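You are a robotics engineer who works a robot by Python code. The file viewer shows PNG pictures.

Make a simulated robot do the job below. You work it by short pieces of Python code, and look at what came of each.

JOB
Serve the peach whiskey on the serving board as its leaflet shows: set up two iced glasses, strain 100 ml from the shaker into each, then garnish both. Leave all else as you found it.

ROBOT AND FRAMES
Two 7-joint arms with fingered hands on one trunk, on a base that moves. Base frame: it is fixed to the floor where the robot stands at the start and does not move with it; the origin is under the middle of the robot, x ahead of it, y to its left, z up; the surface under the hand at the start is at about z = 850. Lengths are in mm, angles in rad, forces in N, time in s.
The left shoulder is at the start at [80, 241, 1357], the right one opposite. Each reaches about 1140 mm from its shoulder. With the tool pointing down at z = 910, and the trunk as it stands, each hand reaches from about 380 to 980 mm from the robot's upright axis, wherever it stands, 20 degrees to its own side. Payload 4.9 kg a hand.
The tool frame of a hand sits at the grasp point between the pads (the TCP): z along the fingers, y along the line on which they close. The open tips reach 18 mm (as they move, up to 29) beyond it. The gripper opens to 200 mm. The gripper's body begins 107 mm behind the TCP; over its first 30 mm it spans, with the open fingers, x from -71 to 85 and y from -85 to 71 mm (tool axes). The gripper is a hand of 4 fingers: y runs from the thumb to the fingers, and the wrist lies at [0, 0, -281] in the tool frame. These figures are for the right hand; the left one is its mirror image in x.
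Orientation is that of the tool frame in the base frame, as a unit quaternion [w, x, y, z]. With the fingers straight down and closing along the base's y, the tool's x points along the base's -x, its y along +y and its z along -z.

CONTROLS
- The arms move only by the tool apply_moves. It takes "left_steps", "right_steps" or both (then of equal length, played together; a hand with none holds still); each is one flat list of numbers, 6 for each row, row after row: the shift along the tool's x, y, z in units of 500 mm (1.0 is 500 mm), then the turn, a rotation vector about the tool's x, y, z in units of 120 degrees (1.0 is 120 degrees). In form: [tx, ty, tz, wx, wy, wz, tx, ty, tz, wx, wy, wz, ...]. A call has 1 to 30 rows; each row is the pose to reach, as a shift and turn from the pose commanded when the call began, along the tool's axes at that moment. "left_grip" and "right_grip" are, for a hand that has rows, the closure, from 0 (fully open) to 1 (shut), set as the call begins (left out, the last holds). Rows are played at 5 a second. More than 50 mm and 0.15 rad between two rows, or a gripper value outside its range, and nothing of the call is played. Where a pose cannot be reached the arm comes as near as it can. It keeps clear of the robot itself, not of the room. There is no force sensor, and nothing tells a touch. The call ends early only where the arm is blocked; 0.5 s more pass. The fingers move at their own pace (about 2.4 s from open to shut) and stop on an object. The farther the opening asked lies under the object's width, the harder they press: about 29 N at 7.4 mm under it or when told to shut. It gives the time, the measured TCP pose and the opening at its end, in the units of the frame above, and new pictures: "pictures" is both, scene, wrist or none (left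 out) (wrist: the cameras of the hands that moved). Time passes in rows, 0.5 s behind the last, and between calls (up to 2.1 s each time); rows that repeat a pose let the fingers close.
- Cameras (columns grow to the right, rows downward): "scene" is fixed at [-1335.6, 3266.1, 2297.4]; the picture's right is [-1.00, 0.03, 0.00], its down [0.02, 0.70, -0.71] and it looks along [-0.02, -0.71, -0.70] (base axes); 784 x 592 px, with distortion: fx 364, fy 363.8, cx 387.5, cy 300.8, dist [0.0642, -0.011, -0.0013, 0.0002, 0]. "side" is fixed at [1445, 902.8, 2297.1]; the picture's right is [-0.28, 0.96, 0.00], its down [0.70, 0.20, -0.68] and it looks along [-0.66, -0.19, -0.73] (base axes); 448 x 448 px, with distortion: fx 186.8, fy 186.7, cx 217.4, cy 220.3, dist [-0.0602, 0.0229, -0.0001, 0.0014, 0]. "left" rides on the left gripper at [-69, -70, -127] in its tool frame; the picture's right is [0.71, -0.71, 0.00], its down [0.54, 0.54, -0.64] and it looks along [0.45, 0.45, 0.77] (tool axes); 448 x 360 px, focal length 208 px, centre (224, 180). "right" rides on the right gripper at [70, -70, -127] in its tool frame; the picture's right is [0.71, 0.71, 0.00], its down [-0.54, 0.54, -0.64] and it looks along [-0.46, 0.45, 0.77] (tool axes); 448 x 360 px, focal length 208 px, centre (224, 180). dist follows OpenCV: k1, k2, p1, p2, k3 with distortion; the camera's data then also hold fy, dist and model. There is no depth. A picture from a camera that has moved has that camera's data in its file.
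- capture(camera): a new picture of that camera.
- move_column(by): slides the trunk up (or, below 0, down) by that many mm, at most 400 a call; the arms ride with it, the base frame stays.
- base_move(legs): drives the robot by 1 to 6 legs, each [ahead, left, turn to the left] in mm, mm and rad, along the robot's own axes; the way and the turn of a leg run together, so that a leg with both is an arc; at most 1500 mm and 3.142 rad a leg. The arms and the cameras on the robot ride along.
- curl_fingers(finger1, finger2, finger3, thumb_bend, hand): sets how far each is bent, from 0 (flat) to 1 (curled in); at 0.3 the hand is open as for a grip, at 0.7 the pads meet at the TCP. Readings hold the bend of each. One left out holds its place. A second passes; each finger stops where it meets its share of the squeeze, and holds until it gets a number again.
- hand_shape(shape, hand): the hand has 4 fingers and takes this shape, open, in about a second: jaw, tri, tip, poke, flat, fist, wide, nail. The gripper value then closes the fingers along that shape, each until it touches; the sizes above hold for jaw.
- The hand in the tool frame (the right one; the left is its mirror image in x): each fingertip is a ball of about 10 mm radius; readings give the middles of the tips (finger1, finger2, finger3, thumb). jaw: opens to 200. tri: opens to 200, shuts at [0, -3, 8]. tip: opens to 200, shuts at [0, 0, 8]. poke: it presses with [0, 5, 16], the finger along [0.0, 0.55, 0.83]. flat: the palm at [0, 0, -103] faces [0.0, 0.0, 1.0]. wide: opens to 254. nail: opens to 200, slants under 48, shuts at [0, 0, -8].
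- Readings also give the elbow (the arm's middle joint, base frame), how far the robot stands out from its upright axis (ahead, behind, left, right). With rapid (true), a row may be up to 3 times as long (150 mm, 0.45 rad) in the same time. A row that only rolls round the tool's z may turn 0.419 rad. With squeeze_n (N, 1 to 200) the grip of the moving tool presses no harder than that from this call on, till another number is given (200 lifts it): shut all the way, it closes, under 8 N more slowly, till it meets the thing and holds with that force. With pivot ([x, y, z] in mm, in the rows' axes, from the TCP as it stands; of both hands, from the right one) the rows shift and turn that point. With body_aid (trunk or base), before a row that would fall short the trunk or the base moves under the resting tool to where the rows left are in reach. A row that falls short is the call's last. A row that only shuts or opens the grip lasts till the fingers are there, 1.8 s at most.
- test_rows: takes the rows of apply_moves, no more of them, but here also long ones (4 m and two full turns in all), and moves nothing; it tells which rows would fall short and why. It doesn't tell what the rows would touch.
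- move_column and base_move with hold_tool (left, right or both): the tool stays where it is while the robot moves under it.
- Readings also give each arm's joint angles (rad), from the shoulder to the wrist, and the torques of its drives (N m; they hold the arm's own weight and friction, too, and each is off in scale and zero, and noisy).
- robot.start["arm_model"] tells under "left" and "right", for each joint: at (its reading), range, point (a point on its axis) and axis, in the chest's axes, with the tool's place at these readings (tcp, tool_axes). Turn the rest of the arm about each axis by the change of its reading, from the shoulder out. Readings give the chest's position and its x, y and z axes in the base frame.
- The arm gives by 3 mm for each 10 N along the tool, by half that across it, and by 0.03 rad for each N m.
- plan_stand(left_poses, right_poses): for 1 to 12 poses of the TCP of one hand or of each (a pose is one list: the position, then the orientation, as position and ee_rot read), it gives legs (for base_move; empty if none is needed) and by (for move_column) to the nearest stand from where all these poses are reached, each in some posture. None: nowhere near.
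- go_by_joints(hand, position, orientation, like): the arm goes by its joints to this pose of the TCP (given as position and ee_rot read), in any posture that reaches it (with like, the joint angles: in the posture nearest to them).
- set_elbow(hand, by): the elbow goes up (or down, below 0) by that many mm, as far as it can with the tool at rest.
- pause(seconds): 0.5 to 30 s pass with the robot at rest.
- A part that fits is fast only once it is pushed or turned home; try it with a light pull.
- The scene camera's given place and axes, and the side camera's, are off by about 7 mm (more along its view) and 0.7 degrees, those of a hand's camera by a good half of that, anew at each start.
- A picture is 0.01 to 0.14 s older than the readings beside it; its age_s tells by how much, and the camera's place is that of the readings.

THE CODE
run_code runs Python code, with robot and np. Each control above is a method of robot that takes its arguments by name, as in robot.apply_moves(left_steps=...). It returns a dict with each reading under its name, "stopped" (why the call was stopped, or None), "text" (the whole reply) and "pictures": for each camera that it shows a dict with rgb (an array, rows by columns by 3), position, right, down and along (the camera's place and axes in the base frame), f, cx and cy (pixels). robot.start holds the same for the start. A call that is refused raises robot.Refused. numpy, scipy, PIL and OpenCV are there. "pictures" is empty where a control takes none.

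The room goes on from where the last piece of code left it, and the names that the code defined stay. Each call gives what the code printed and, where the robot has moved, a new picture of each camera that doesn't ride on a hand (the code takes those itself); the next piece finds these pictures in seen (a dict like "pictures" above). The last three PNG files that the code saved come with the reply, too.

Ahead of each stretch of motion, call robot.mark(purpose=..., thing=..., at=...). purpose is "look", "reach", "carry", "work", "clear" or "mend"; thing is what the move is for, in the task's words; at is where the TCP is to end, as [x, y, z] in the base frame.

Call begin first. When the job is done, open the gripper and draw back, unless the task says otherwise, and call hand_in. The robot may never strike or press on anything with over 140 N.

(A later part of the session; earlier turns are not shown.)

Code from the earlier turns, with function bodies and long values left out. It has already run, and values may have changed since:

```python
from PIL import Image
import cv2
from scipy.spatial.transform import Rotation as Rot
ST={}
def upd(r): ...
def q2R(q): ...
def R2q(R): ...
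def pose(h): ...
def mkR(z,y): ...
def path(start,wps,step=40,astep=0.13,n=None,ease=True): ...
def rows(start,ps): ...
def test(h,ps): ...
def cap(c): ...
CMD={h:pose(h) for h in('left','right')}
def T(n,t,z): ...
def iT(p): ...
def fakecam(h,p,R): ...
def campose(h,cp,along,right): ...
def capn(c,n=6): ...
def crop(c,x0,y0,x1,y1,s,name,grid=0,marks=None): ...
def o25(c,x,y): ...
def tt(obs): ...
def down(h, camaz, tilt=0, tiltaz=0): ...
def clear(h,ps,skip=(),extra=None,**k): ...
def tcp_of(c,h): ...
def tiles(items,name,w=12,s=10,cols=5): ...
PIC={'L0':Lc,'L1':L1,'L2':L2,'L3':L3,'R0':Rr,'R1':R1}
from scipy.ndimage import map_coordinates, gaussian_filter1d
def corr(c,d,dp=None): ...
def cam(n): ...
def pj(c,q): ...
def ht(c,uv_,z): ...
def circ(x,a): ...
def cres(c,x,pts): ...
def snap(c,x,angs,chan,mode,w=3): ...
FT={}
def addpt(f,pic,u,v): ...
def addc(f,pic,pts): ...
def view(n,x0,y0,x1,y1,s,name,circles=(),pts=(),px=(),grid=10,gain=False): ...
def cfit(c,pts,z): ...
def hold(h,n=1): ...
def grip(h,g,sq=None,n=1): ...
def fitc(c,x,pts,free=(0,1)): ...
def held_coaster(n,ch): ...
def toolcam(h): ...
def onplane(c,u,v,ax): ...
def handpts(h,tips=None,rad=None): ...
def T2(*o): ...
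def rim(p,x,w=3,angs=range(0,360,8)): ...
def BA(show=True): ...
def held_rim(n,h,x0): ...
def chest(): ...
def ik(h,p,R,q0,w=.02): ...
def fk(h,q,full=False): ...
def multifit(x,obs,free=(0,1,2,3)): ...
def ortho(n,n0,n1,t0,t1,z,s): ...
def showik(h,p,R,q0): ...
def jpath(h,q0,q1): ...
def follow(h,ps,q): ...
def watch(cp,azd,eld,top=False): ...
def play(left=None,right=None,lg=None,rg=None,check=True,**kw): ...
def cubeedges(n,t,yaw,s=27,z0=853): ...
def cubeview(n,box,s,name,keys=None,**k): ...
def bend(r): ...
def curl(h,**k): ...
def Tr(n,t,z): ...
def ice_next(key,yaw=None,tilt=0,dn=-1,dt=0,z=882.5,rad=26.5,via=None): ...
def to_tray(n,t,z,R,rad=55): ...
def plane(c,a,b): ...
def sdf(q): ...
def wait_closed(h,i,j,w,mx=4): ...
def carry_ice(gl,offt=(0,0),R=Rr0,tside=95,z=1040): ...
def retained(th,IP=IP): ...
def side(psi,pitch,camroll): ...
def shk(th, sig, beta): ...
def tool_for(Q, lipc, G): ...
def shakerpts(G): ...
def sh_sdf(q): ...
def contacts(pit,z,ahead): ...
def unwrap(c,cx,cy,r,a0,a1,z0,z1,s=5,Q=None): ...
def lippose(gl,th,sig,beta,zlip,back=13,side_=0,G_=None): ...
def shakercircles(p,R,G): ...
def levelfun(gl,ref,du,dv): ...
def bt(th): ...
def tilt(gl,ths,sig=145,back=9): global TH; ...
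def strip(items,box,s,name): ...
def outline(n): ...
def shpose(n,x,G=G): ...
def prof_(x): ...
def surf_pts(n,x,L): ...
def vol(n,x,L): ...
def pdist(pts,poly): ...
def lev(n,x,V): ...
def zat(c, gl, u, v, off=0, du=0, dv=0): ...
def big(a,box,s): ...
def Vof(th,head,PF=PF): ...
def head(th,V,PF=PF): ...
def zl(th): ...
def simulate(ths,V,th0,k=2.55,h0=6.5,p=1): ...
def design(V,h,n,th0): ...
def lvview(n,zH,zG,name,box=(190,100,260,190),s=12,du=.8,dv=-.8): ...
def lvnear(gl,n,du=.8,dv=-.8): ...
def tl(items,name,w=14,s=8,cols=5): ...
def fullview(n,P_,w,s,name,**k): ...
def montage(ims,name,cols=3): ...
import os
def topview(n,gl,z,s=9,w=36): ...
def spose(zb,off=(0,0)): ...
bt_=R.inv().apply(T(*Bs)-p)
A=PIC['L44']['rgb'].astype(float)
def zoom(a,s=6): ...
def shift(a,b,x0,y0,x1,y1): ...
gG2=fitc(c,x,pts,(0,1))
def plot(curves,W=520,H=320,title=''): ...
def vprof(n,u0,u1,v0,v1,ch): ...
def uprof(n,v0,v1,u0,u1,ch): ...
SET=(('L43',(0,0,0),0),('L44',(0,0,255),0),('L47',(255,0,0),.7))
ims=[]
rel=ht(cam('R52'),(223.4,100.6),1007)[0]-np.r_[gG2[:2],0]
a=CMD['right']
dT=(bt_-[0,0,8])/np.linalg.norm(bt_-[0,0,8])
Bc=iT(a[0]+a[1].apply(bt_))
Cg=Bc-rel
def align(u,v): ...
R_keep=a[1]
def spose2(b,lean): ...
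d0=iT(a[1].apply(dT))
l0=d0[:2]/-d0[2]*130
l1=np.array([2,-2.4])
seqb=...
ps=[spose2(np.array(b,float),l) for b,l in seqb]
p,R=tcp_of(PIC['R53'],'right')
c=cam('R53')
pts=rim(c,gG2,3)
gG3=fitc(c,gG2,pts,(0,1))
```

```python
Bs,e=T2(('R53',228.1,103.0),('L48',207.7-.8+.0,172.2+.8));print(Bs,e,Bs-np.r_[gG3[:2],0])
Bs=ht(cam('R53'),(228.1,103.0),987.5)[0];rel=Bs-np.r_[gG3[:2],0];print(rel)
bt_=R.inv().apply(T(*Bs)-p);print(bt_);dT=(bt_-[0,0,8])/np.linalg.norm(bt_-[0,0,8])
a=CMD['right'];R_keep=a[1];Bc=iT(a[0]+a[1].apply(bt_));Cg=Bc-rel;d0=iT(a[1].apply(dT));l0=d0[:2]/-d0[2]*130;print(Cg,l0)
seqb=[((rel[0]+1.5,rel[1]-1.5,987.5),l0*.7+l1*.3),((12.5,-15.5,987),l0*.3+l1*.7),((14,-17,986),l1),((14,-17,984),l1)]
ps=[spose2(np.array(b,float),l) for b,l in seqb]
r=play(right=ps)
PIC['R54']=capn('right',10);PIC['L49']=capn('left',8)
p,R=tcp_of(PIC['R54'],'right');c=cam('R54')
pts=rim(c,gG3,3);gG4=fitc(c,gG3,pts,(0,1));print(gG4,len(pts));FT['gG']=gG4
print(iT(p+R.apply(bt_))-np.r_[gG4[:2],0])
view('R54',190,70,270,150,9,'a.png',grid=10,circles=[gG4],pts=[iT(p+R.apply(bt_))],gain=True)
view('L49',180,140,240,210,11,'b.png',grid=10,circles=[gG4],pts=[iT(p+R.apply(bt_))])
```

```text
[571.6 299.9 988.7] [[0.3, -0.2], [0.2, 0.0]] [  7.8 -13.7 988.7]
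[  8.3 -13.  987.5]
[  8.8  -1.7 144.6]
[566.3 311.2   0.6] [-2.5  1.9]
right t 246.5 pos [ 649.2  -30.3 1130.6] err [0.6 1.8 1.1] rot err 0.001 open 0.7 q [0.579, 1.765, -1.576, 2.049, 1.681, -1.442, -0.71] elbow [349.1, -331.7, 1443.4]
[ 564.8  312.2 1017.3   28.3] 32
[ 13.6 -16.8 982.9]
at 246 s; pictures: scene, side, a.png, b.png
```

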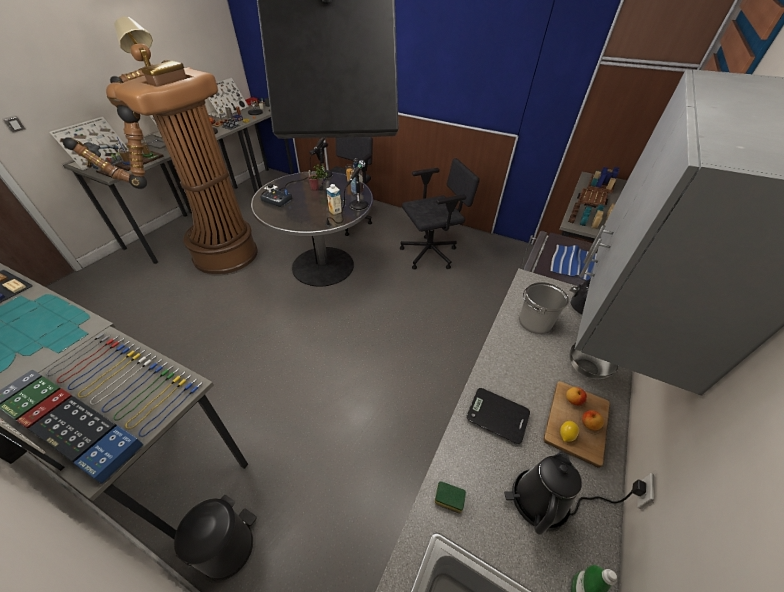

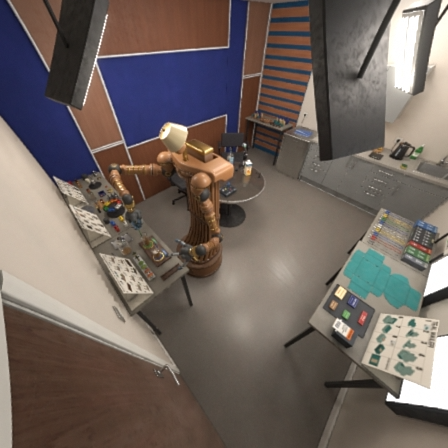

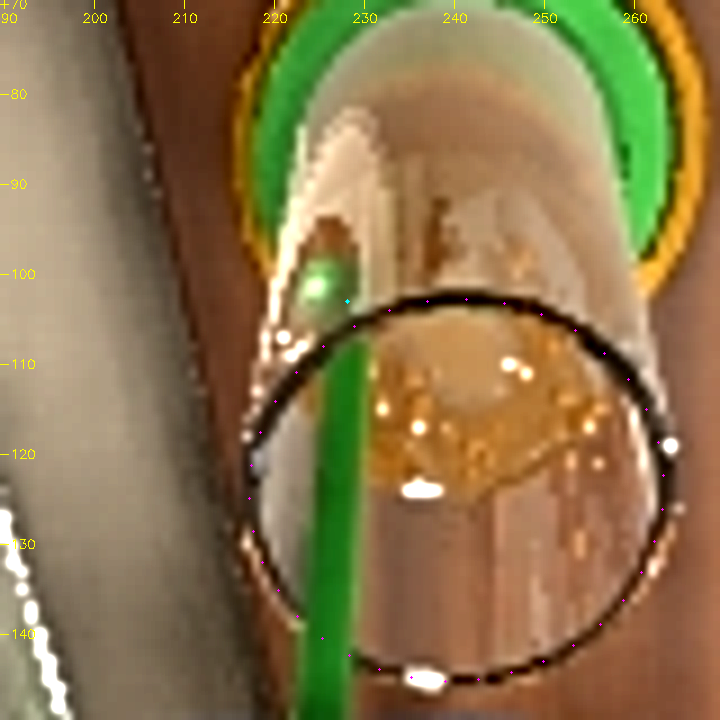

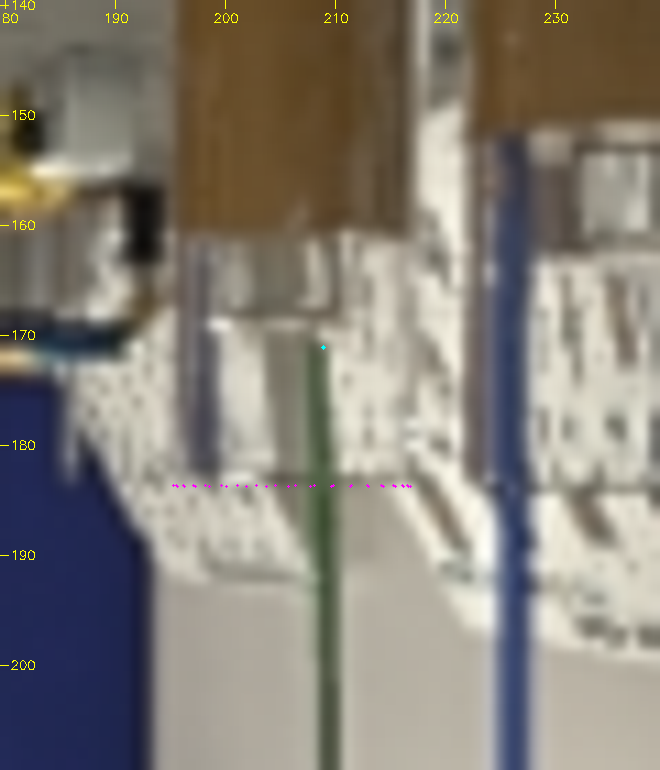

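```python
def greenline(n,vs,ur,thr=5):
    I=PIC[n]['rgb'].astype(float);Gm=I[...,1]-(I[...,0]+I[...,2])/2-np.maximum(I[...,0]-I[...,2],0)*.3;o=[]
    for v in vs:
        w=np.clip(Gm[v,ur[0]:ur[1]]-thr,0,None)
        if w.sum()>8:o.append((ur[0]+(w*np.arange(len(w))).sum()/w.sum(),v))
    return np.array(o)
def planeof(c,P_):
    k=np.polyfit(P_[:,1],P_[:,0],1);d=[(np.polyval(k,v)-c['cx'])/c['f']*c['right']+(v-c['cy'])/c['f']*c['down']+c['along'] for v in(P_[0,1],P_[-1,1])]
    nn=np.cross(*d);nn/=np.linalg.norm(nn);return nn,nn@c['position'],k
PR=greenline('R54',list(range(110,148,3))+list(range(200,226,3)),(216,234));PL=greenline('L49',list(range(172,181,2))+list(range(194,222,3)),(204,214))
print(np.round(PR,1).tolist(),np.round(PL,1).tolist())
for du in(0,.8):
    n1,d1,k1=planeof(cam('R54'),PR);n2,d2,k2=planeof(cam('L49'),PL-[du,0])
    for z in(984,1017,1122):
        X=np.linalg.solve(np.array([n1,n2,[0,0,1]]),[d1,d2,z]);print(du,z,np.round(iT(X)-np.r_[gG4[:2],0],1),np.round(R.inv().apply(X-p),1))
print(pj(cam('L49'),[np.r_[gG4[:2],1017]]),np.round(ST['right_fingertips'],1))
```

```text
[[228.2, 110.0], [228.0, 113.0], [227.9, 116.0], [227.5, 119.0], [227.2, 122.0], [227.1, 125.0], [226.8, 128.0], [226.6, 131.0], [226.5, 134.0], [226.2, 137.0], [225.9, 140.0], [225.9, 143.0], [225.5, 146.0], [221.8, 200.0], [221.9, 203.0], [221.7, 206.0], [221.3, 209.0], [221.2, 212.0], [220.8, 215.0], [220.5, 218.0], [220.3, 221.0], [220.1, 224.0]] [[208.4, 172.0], [208.2, 174.0], [208.3, 176.0], [208.5, 178.0], [208.5, 180.0], [208.8, 194.0], [209.1, 197.0]]
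0 984 [ 12.5 -18.7 984. ] [ 10.7  -2.6 143.4]
0 1017 [  12.7  -16.  1017. ] [  6.9  -1.  110.6]
0 1122 [  13.4   -7.2 1122. ] [-5.5  4.2  6. ]
0.8 984 [ 11.6 -22.8 984. ] [ 13.8  -5.4 143.2]
0.8 1017 [  11.8  -20.  1017. ] [  9.9  -3.8 110.4]
0.8 1122 [  12.5  -11.1 1122. ] [-2.5  1.5  5.9]
[[206.  183.6]] [[  6.5  -1.4   7.4]
 [  2.4   9.4   6.8]
 [-13.4   0.7   8.8]
 [ -0.6  -8.8   6.9]]
at 246 s; pictures: none, as the robot has not moved
```

```python
a=CMD['right'];print(iT(a[0]))
p2=a[0].copy();p2[2]=1045
r=play(right=path(a,[(p2,a[1])],step=9))
PIC['R55']=capn('right',8);PIC['L50']=capn('left',8)
p,R=tcp_of(PIC['R55'],'right');c=cam('R55');print(iT(p),np.round(r['right_fingertips'],1))
view('R55',190,80,300,250,5,'a.png',grid=10,circles=[gG4],pts=[iT(p+R.apply(bt_))],gain=True)
view('L50',180,120,240,230,8,'b.png',grid=10,circles=[gG4],pts=[iT(p+R.apply(bt_))])
```

```text
[ 577.7  296.5 1129.5]
right t 249.2 pos [ 648.9  -30.8 1045.8] err [0.3 1.3 0.8] rot err 0.001 open 0.1 q [0.564, 1.677, -1.71, 2.058, 1.538, -1.365, -0.682] elbow [358.6, -337.2, 1397.6]
[ 575.6  296.5 1043.8] [[  7.9  -0.7   8.1]
 [  3.1  10.1   7.7]
 [-13.4   0.7   8.8]
 [  0.2  -9.3   7.8]]
at 249 s; pictures: scene, side, a.png, b.png
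```

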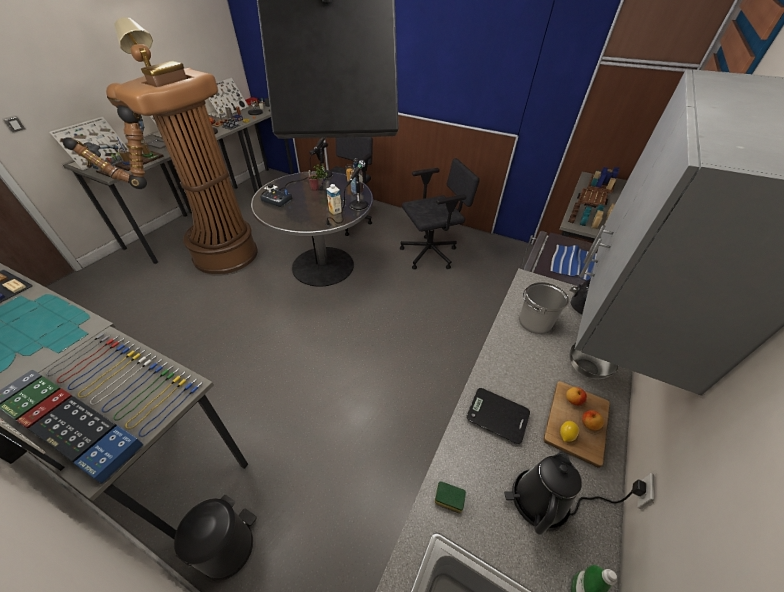

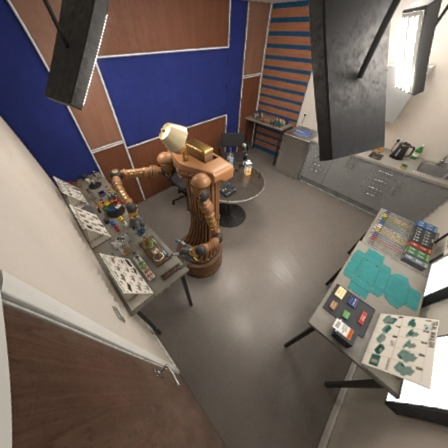

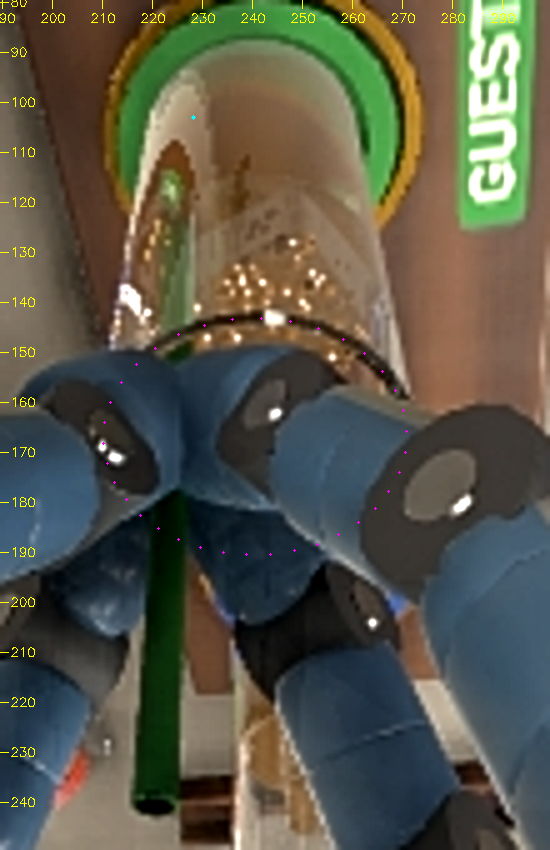

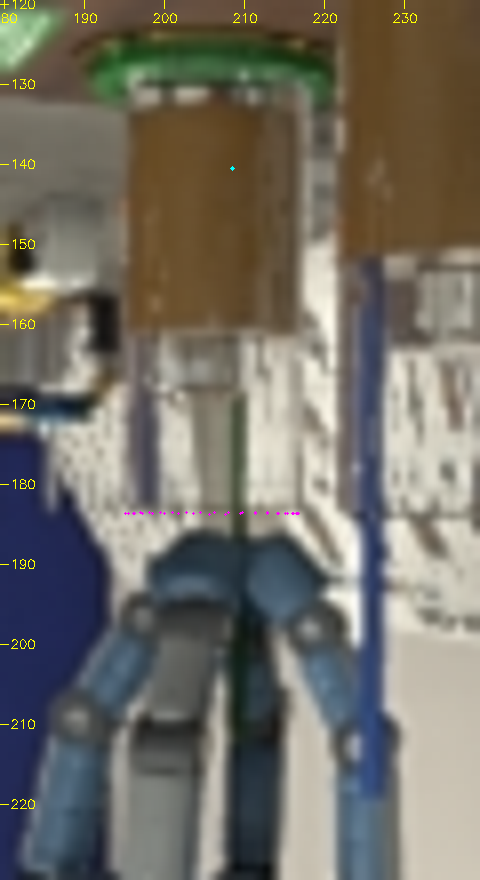

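```python
ims=[]
for n in('R52','R53','R54','R55'):
    view(n,200,190,250,255,7,'t.png',grid=10,gain=True);ims.append(Image.open('t.png').copy())
montage(ims,'a.png',4);os.remove('t.png')
I=PIC['L50']['rgb'].astype(float);Gm=np.clip((I[...,1]-(I[...,0]+I[...,2])/2)*14,0,255)[150:235,195:225]
a_=np.hstack([cv2.resize(Gm,None,fx=10,fy=10,interpolation=cv2.INTER_CUBIC).clip(0,255)[...,None].repeat(3,2),cv2.resize(np.clip(I[150:235,195:225]*2.2,0,255),None,fx=10,fy=10,interpolation=cv2.INTER_CUBIC).clip(0,255)]).astype(np.uint8)
for v in range(150,235,5):cv2.putText(a_,str(v),(0,(v-150)*10+8),0,.4,(255,255,0),1)
Image.fromarray(a_).save('b.png')
print(pj(cam('L50'),[[578,303,z] for z in(1017,1080,1090,1097,1110)]))
tc=toolcam('right')
for z in(-45,-50,-55,-60,-65):
    X=np.array([-3,1,7])+(np.array([-3,1,7])-np.array([9,-2,144.6]))*(7-z)/137.6;d=X-tc['position'];print(z,np.round(X,1),round(224+tc['f']*(d@tc['right'])/(d@tc['along']),1),round(180+tc['f']*(d@tc['down'])/(d@tc['along']),1))
```

```text
[[209.6 183.5]
 [209.5 206.9]
 [209.5 210.6]
 [209.5 213.2]
 [209.5 218. ]]
-45 [ -7.5   2.1 -45. ] 218.9 226.7
-50 [ -8.    2.2 -50. ] 218.4 233.3
-55 [ -8.4   2.4 -55. ] 217.9 240.4
-60 [ -8.8   2.5 -60. ] 217.3 247.9
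-65 [ -9.3   2.6 -65. ] 216.8 255.8
at 249 s; pictures: a.png, b.png
```

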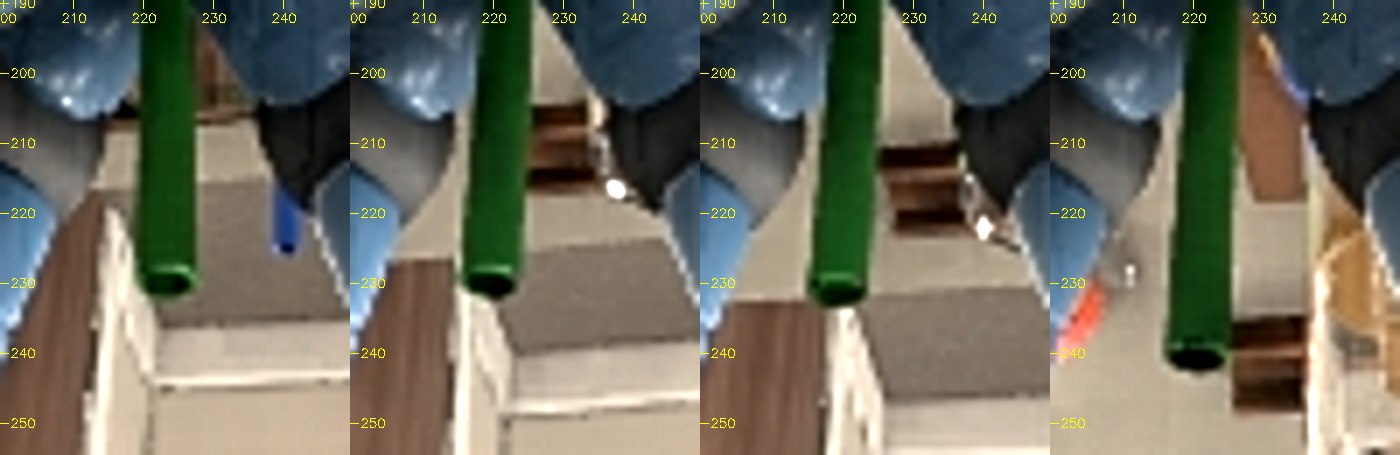

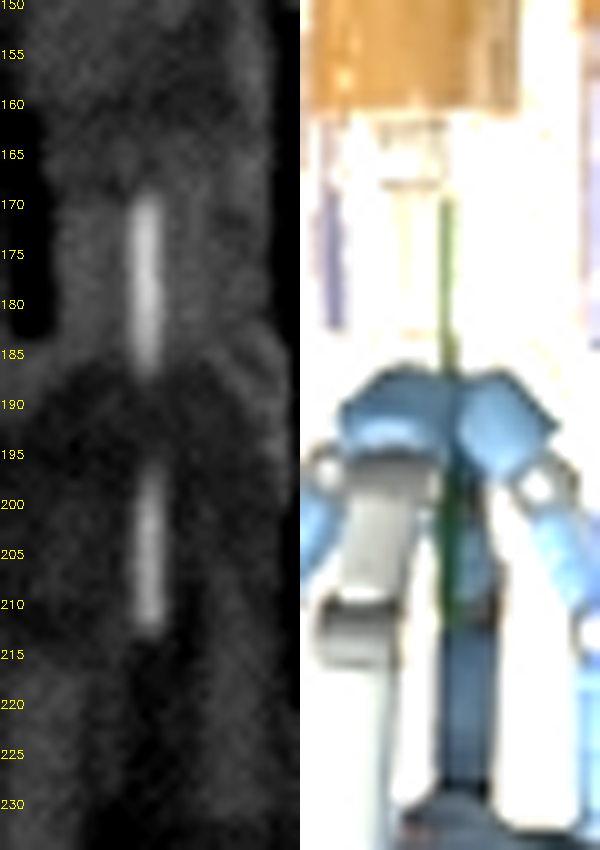

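```python
a=CMD['right'];pin=iT(p+R.apply([-3,1,7.5]))-np.r_[gG4[:2],0];print(pin)
pts=rim(cam('R55'),gG4,3,angs=range(200,330,6));g5=fitc(cam('R55'),gG4,pts,(0,1));print(g5,len(pts))
az0=np.degrees(np.arctan2(pin[1],-pin[0]));r0=np.hypot(*pin[:2]);print(az0,r0)
def arc(az,rr): return (a[0]+T(-rr*np.cos(np.radians(az))-pin[0],rr*np.sin(np.radians(az))-pin[1],0),a[1])
robot.mark(purpose='carry',thing='green straw to the front of the guest glass',at=[float(x) for x in arc(-8,19.5)[0]])
r=play(right=[arc(-128,17.5),arc(-112,18),arc(-96,18.5),arc(-80,19),arc(-66,19.3)])
PIC['R56']=capn('right',6);PIC['L51']=capn('left',6)
print(np.round(r['right_fingertips'],1))
A2=PIC['L50']['rgb'].astype(float);B_=PIC['L51']['rgb'].astype(float);print('glass',shift(A2,B_,192,134,220,158))
box=(180,120,240,230);montage([zoom(A2,7),zoom(B_,7)],'b.png',2)
view('R56',170,80,300,260,5,'a.png',grid=10,circles=[gG4],gain=True)
```

```text
[  13.1  -13.  1036.5]
[ 564.8  312.1 1017.3   28.3] 13
-135.2040731635536 18.50818862988892
right t 250.6 pos [ 627.4  -24.3 1046.1] err [-0.7  1.2  1.1] rot err 0.002 open 1.2 q [0.581, 1.679, -1.719, 2.115, 1.522, -1.358, -0.641] elbow [351.0, -339.0, 1402.5]
[[  6.2  -1.2   7.4]
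 [  1.5   8.8   6.6]
 [-13.4   0.7   8.8]
 [  0.1  -8.5   6.9]]
glass (0.07, -0.29)
at 251 s; pictures: scene, side, b.png, a.png
```

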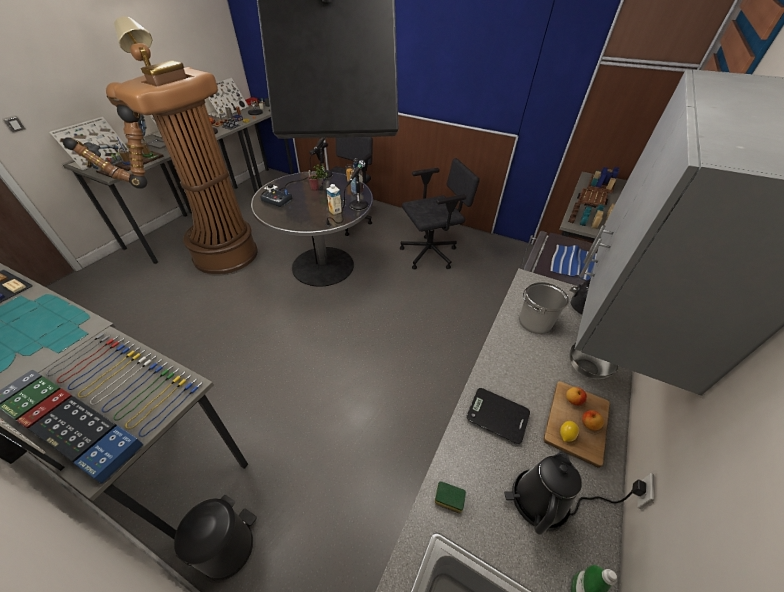

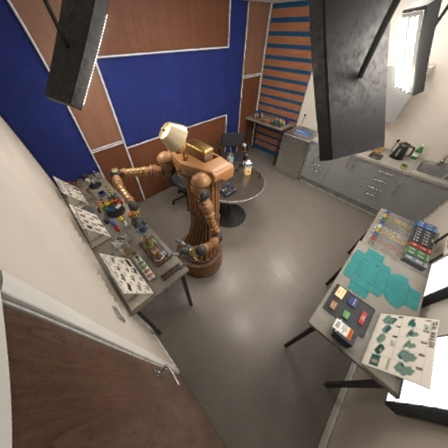

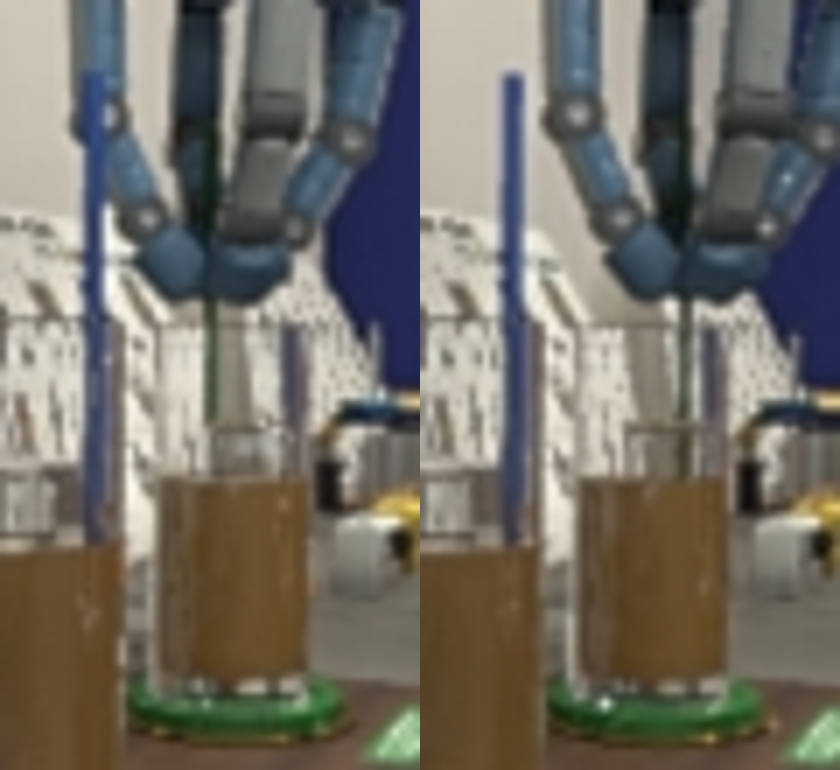

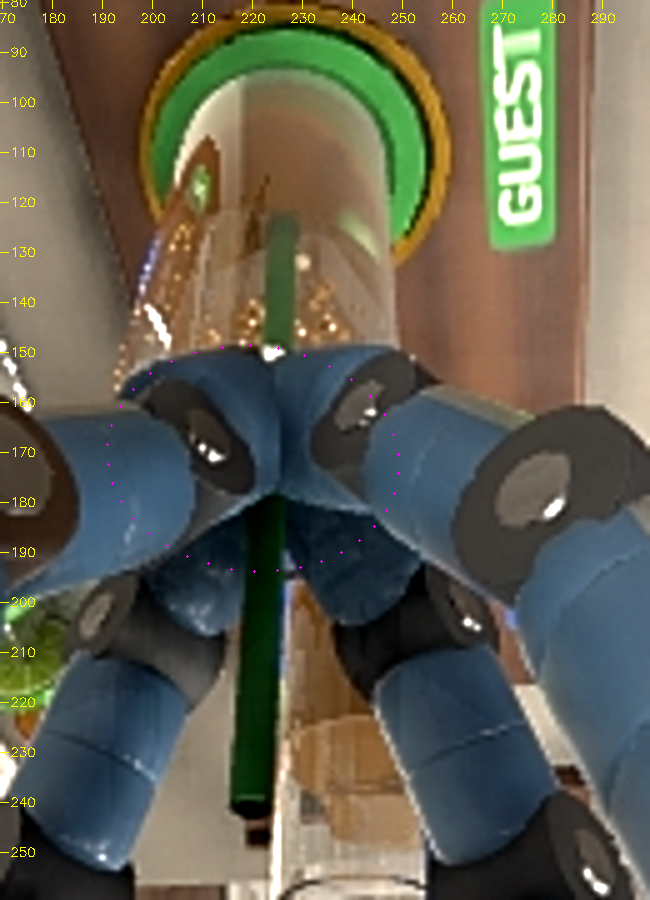

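```python
r=play(right=[arc(-52,19.3),arc(-36,19.5),arc(-20,19.5),arc(-6,19.5),arc(4,19.5)])
PIC['R57']=capn('right',3);PIC['L52']=capn('left',4)
B_=PIC['L52']['rgb'].astype(float);sh_=shift(A2,B_,192,134,220,158);print('glass',sh_,np.round(r['right_fingertips'],1))
assert abs(sh_[0])<.6
b_=CMD['right']
robot.mark(purpose='clear',thing='green straw',at=[float(x) for x in b_[0]+[0,0,60]])
r=play(right=[(b_[0],b_[1])]*2+[(b_[0]+[0,0,2],b_[1])]*2,rg=0.84)
PIC['R58']=capn('right',6);PIC['L53']=capn('left',6)
montage([zoom(B_,7),zoom(PIC['L53']['rgb'].astype(float),7)],'b.png',2)
view('R58',160,80,290,260,5,'a.png',grid=10,circles=[gG4],gain=True)
```

```text
right t 252.3 pos [ 628.    -1.6 1044.9] err [ 0.5  1.7 -0.1] rot err 0.004 open 1.1 q [0.541, 1.672, -1.717, 2.122, 1.517, -1.367, -0.592] elbow [365.4, -333.1, 1397.1]
glass (0.09, -0.14) [[  8.3  -1.    7.9]
 [  3.2   8.8   8.5]
 [-13.4   0.7   8.8]
 [  0.1  -8.5   6.9]]
right t 254.2 pos [ 627.2    0.2 1048. ] err [-0.3  3.5  1. ] rot err 0.004 open 30.9 q [0.541, 1.674, -1.712, 2.122, 1.52, -1.37, -0.592] elbow [367.0, -332.4, 1398.9]
at 254 s; pictures: scene, side, b.png, a.png
```

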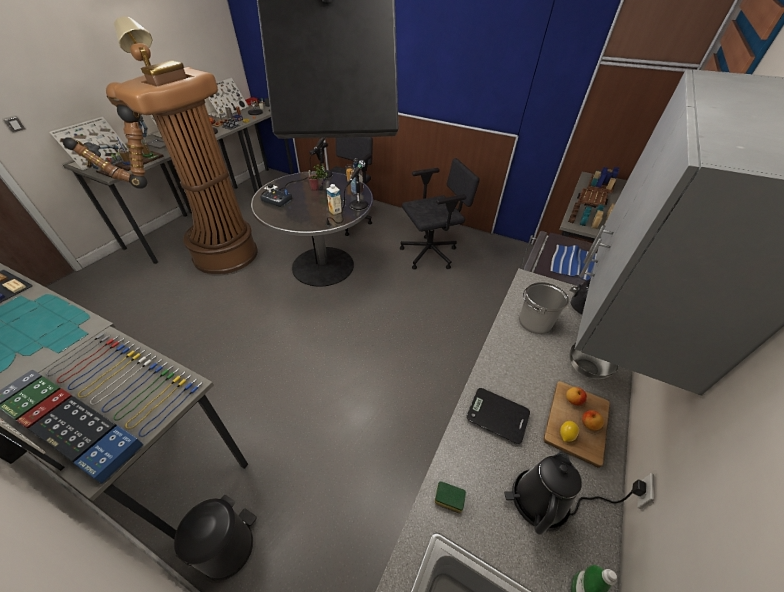

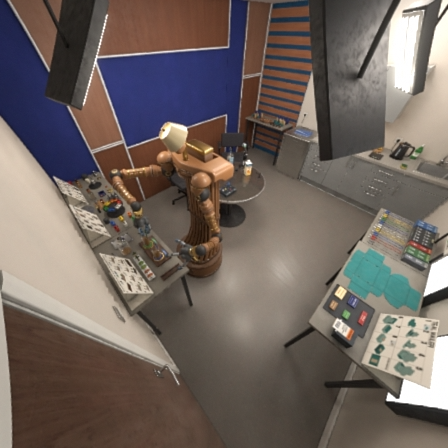

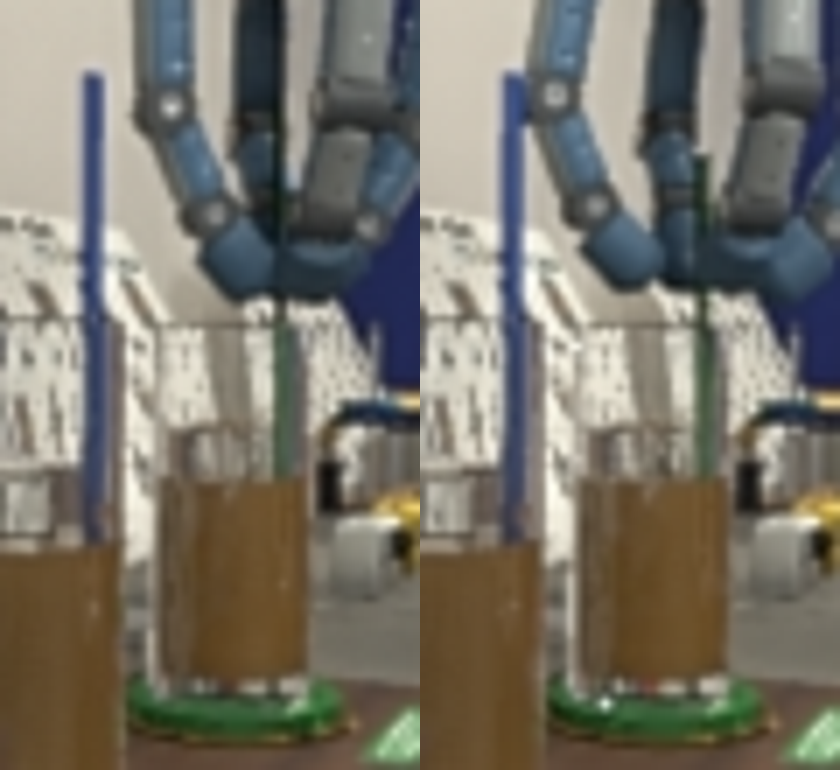

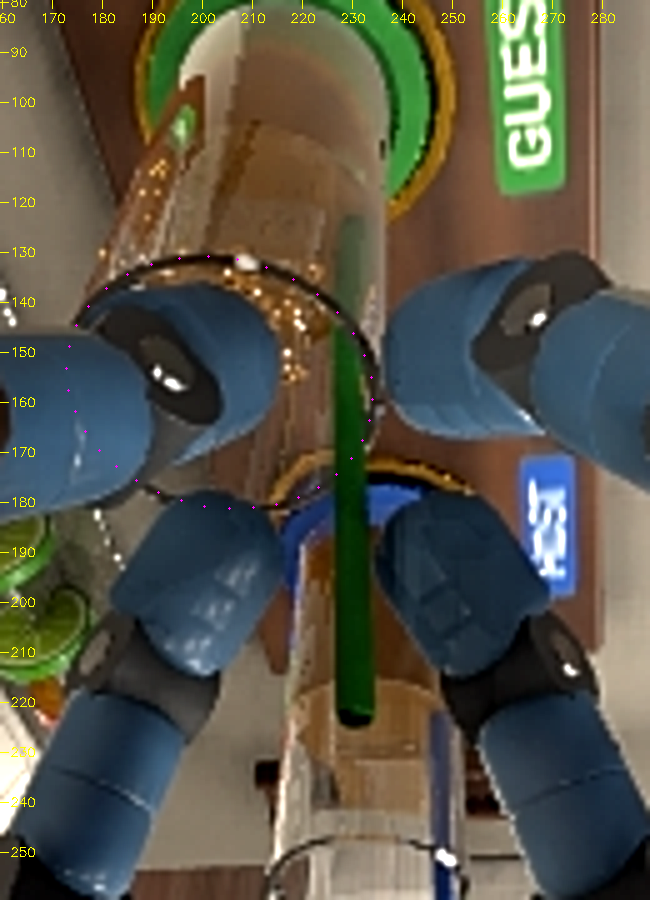

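```python
def cropn(n,box,s,rot=0,gain=True,grid=10):
    view(n,*box,s,'t.png',gain=gain,grid=grid);im=Image.open('t.png').copy();os.remove('t.png');return im.rotate(rot,expand=True)
def stack(names):
    o=dict(PIC[names[0]]);o['rgb']=np.mean([PIC[n]['rgb'].astype(float) for n in names],0).round().astype(np.uint8);return o
PIC['Ls']=stack(['L35','L36','L37','L43','L44','L47','L48','L49'])
cropn('Ls',(250,80,370,160),12,180,grid=100).save('a.png')
cropn('L6',(90,220,340,310),6,180,grid=50).save('b.png')
cropn('L11',(270,220,448,320),8,180,grid=50).save('c.png')
```

```text
at 254 s; pictures: a.png, b.png, c.png
```

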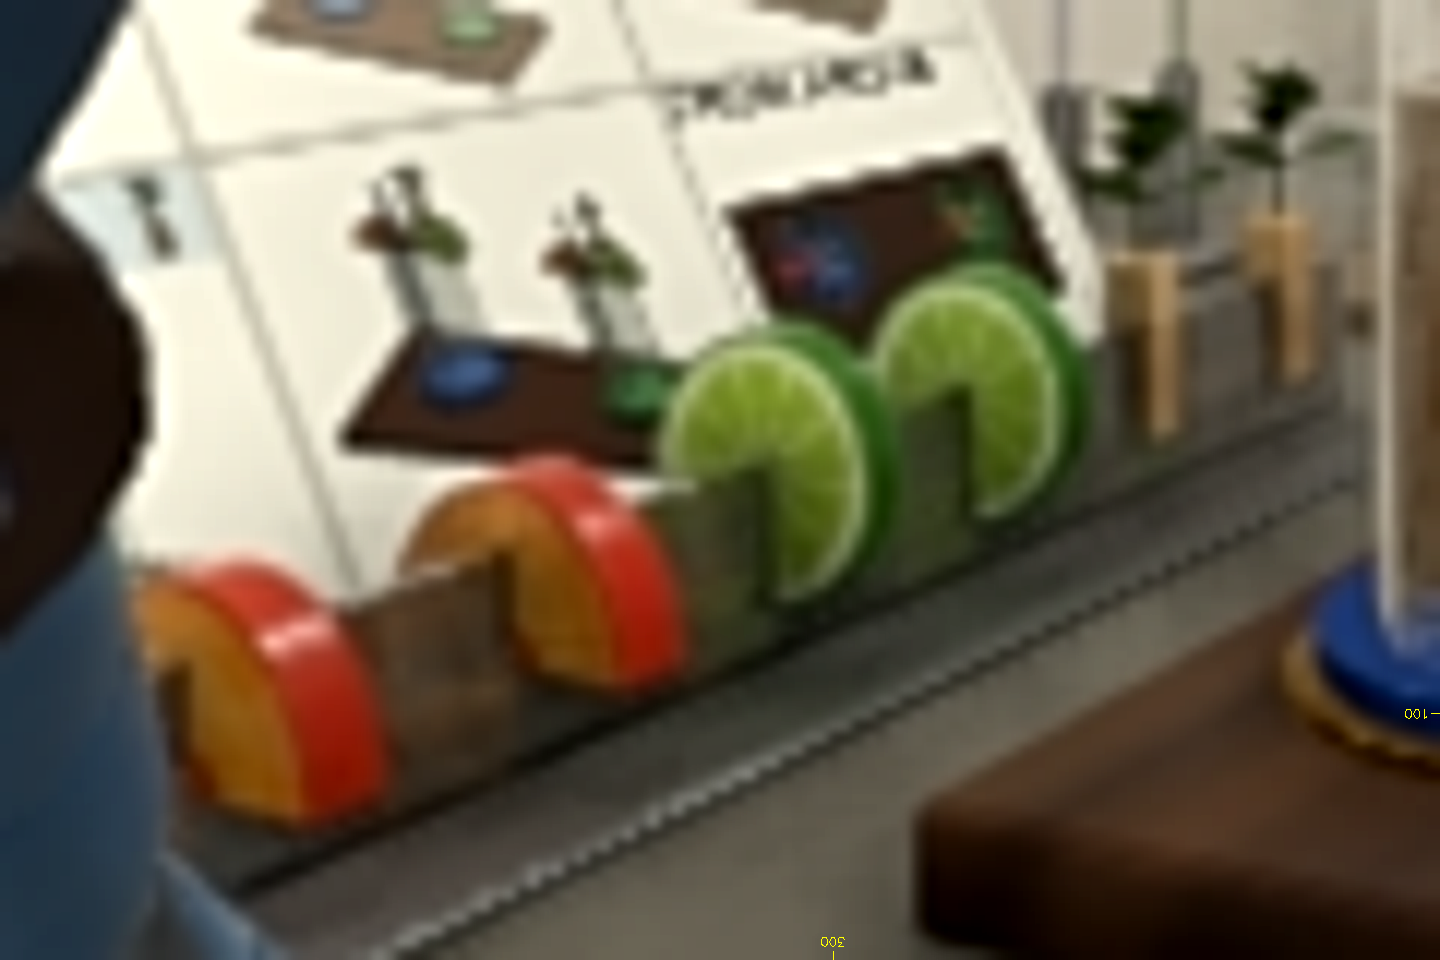

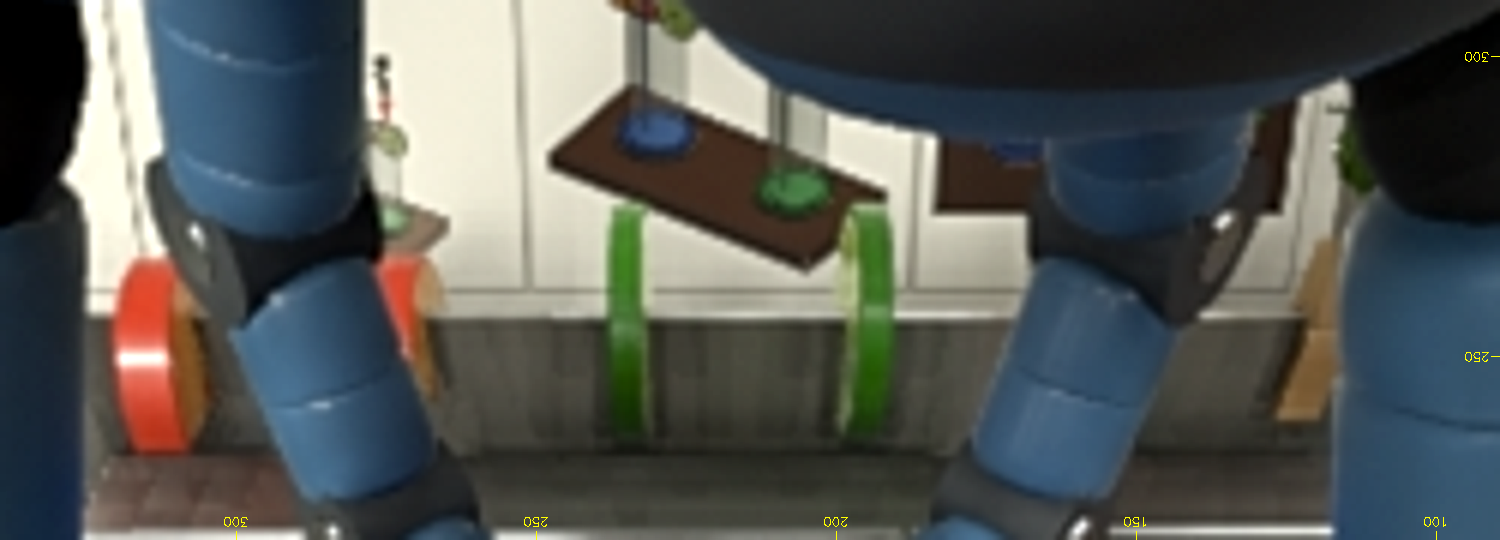

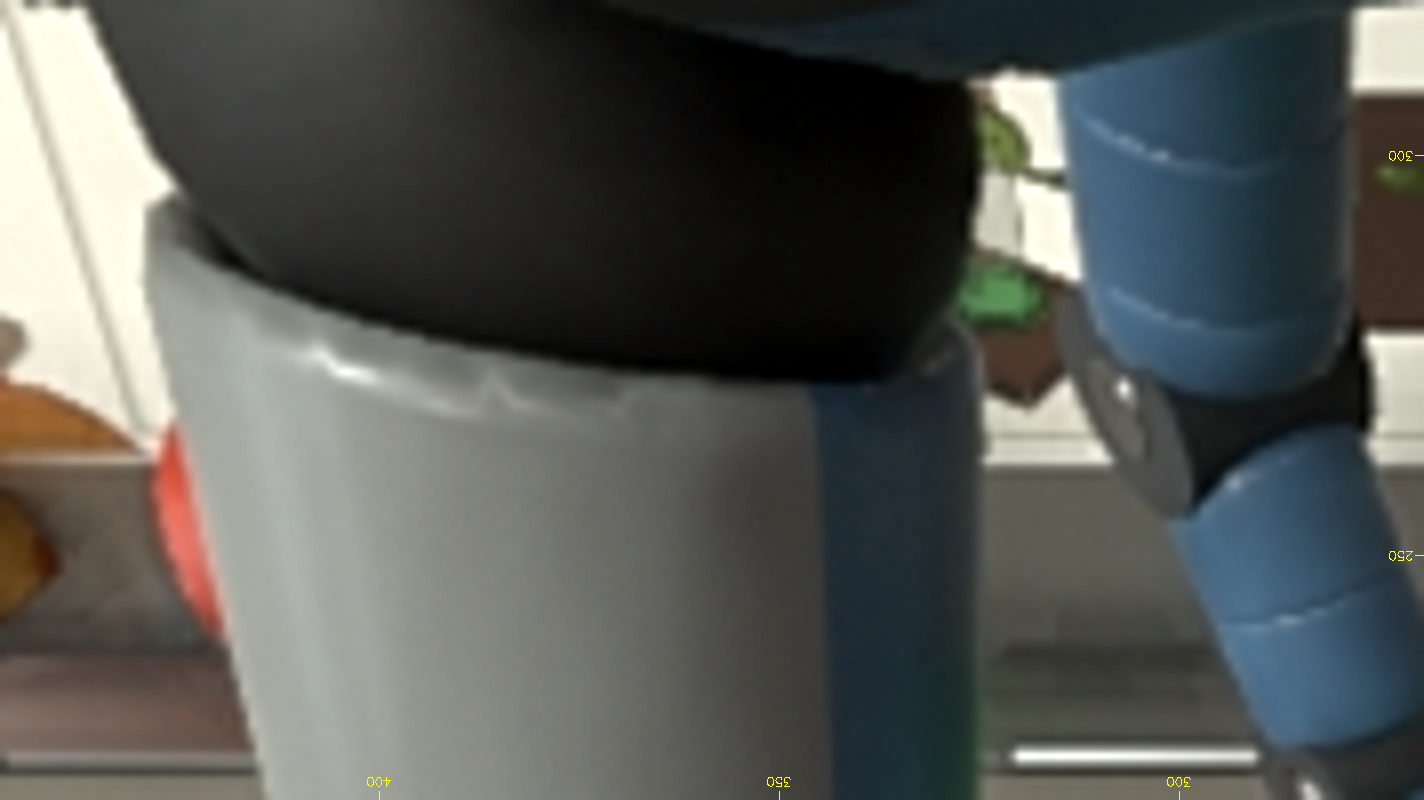

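```python
def wire(kind,n,t,z,R_,th,full=False):
    a=np.radians(np.arange(0,181 if kind=='P' else 360,10.));o=[]
    for s in(-1,1):
        o.append(np.c_[n+R_*np.cos(a),a*0+t+s*th/2,z+R_*np.sin(a)])
        if kind=='P':x=np.linspace(-R_,R_,13);o.append(np.c_[n+x,x*0+t+s*th/2,x*0+z])
    return np.vstack(o)
GA=dict(P1=['P',709,605,872,31,11],P2=['P',709,555,872,31,11],L1=['L',709,505,890,24,7],L2=['L',709,456,890,24,7])
def gview(n,s=6,m=12,keys=None,extra=None,show=True):
    W_=np.vstack([wire(*GA[k]) for k in (keys or GA)]);
    if extra is not None:W_=np.vstack([W_,extra])
    uv_=pj(cam(n),W_);x0,y0=np.maximum(uv_.min(0)-m,0).astype(int);x1,y1=np.minimum(uv_.max(0)+m,[448,360]).astype(int)
    view(n,x0,y0,x1,y1,s,'t.png',px=uv_ if show else (),grid=10);im=Image.open('t.png').copy();os.remove('t.png');return im
gview('Ls',12).save('a.png');gview('L6',7).save('b.png')
montage([gview(n,5) for n in('L2','L13','R34','R13','L3','R58')],'c.png')
```

```text
at 254 s; pictures: a.png, b.png
```

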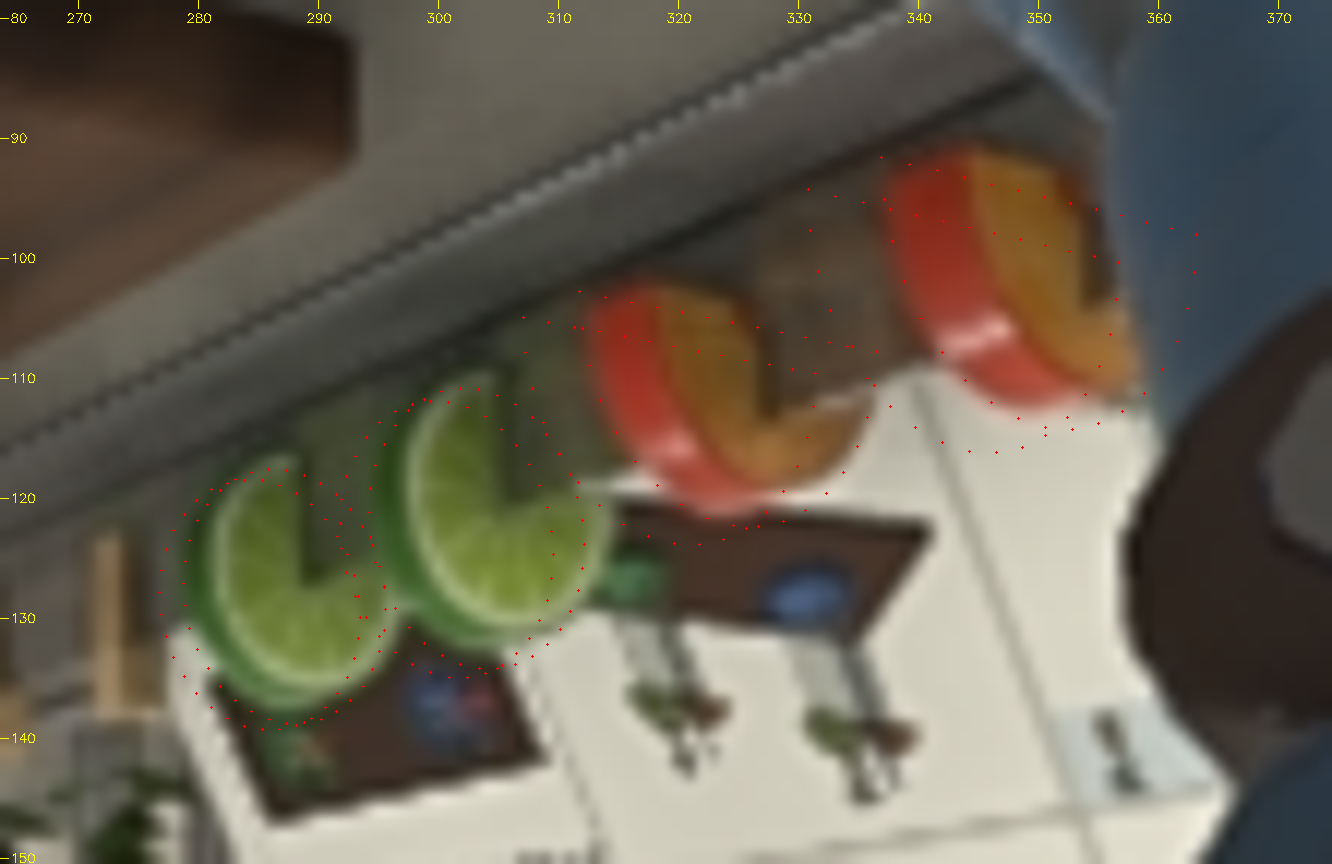

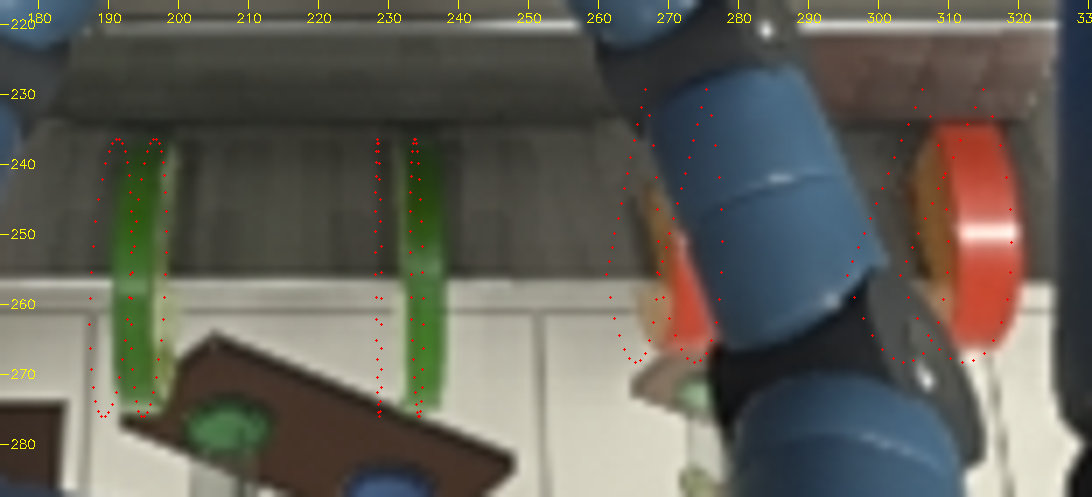

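```python
def gview(n,s=6,m=12,keys=None,extra=None,show=True):
    W_=np.vstack([wire(*GA[k]) for k in (keys or GA)]);
    if extra is not None:W_=np.vstack([W_,extra])
    uv_=pj(cam(n),W_);x0,y0=np.maximum(uv_.min(0)-m,0).astype(int);x1,y1=np.minimum(uv_.max(0)+m,[448,360]).astype(int)
    view(n,x0,y0,x1,y1,s,'t.bmp',px=uv_ if show else (),grid=10);im=Image.open('t.bmp').copy();return im
def cropn(n,box,s,rot=0,gain=True,grid=10,**k):
    view(n,*box,s,'t.bmp',gain=gain,grid=grid,**k);im=Image.open('t.bmp').copy();return im.rotate(rot,expand=True)
def fullview(n,P_,w,s,name='t.bmp',**k):
    u,v=pj(cam(n),np.array([P_],float))[0];u,v=int(u),int(v)
    view(n,max(0,u-w),max(0,v-w),min(448,u+w),min(360,v+w),s,'t.bmp',**k);return Image.open('t.bmp').copy()
GA=dict(P1=['P',710,609.5,870,29,10],P2=['P',710,559.5,870,29,10],L1=['L',710,509.5,888,23.5,6.5],L2=['L',710,459.5,888,23.5,6.5])
montage([gview(n,5) for n in('L2','L13','R34','R13','L3','R37')],'a.png')
montage([gview('Ls',9),gview('L6',6),gview('L15',7),gview('R10',9)],'b.png',2)
```

```text
at 254 s; pictures: b.png
```

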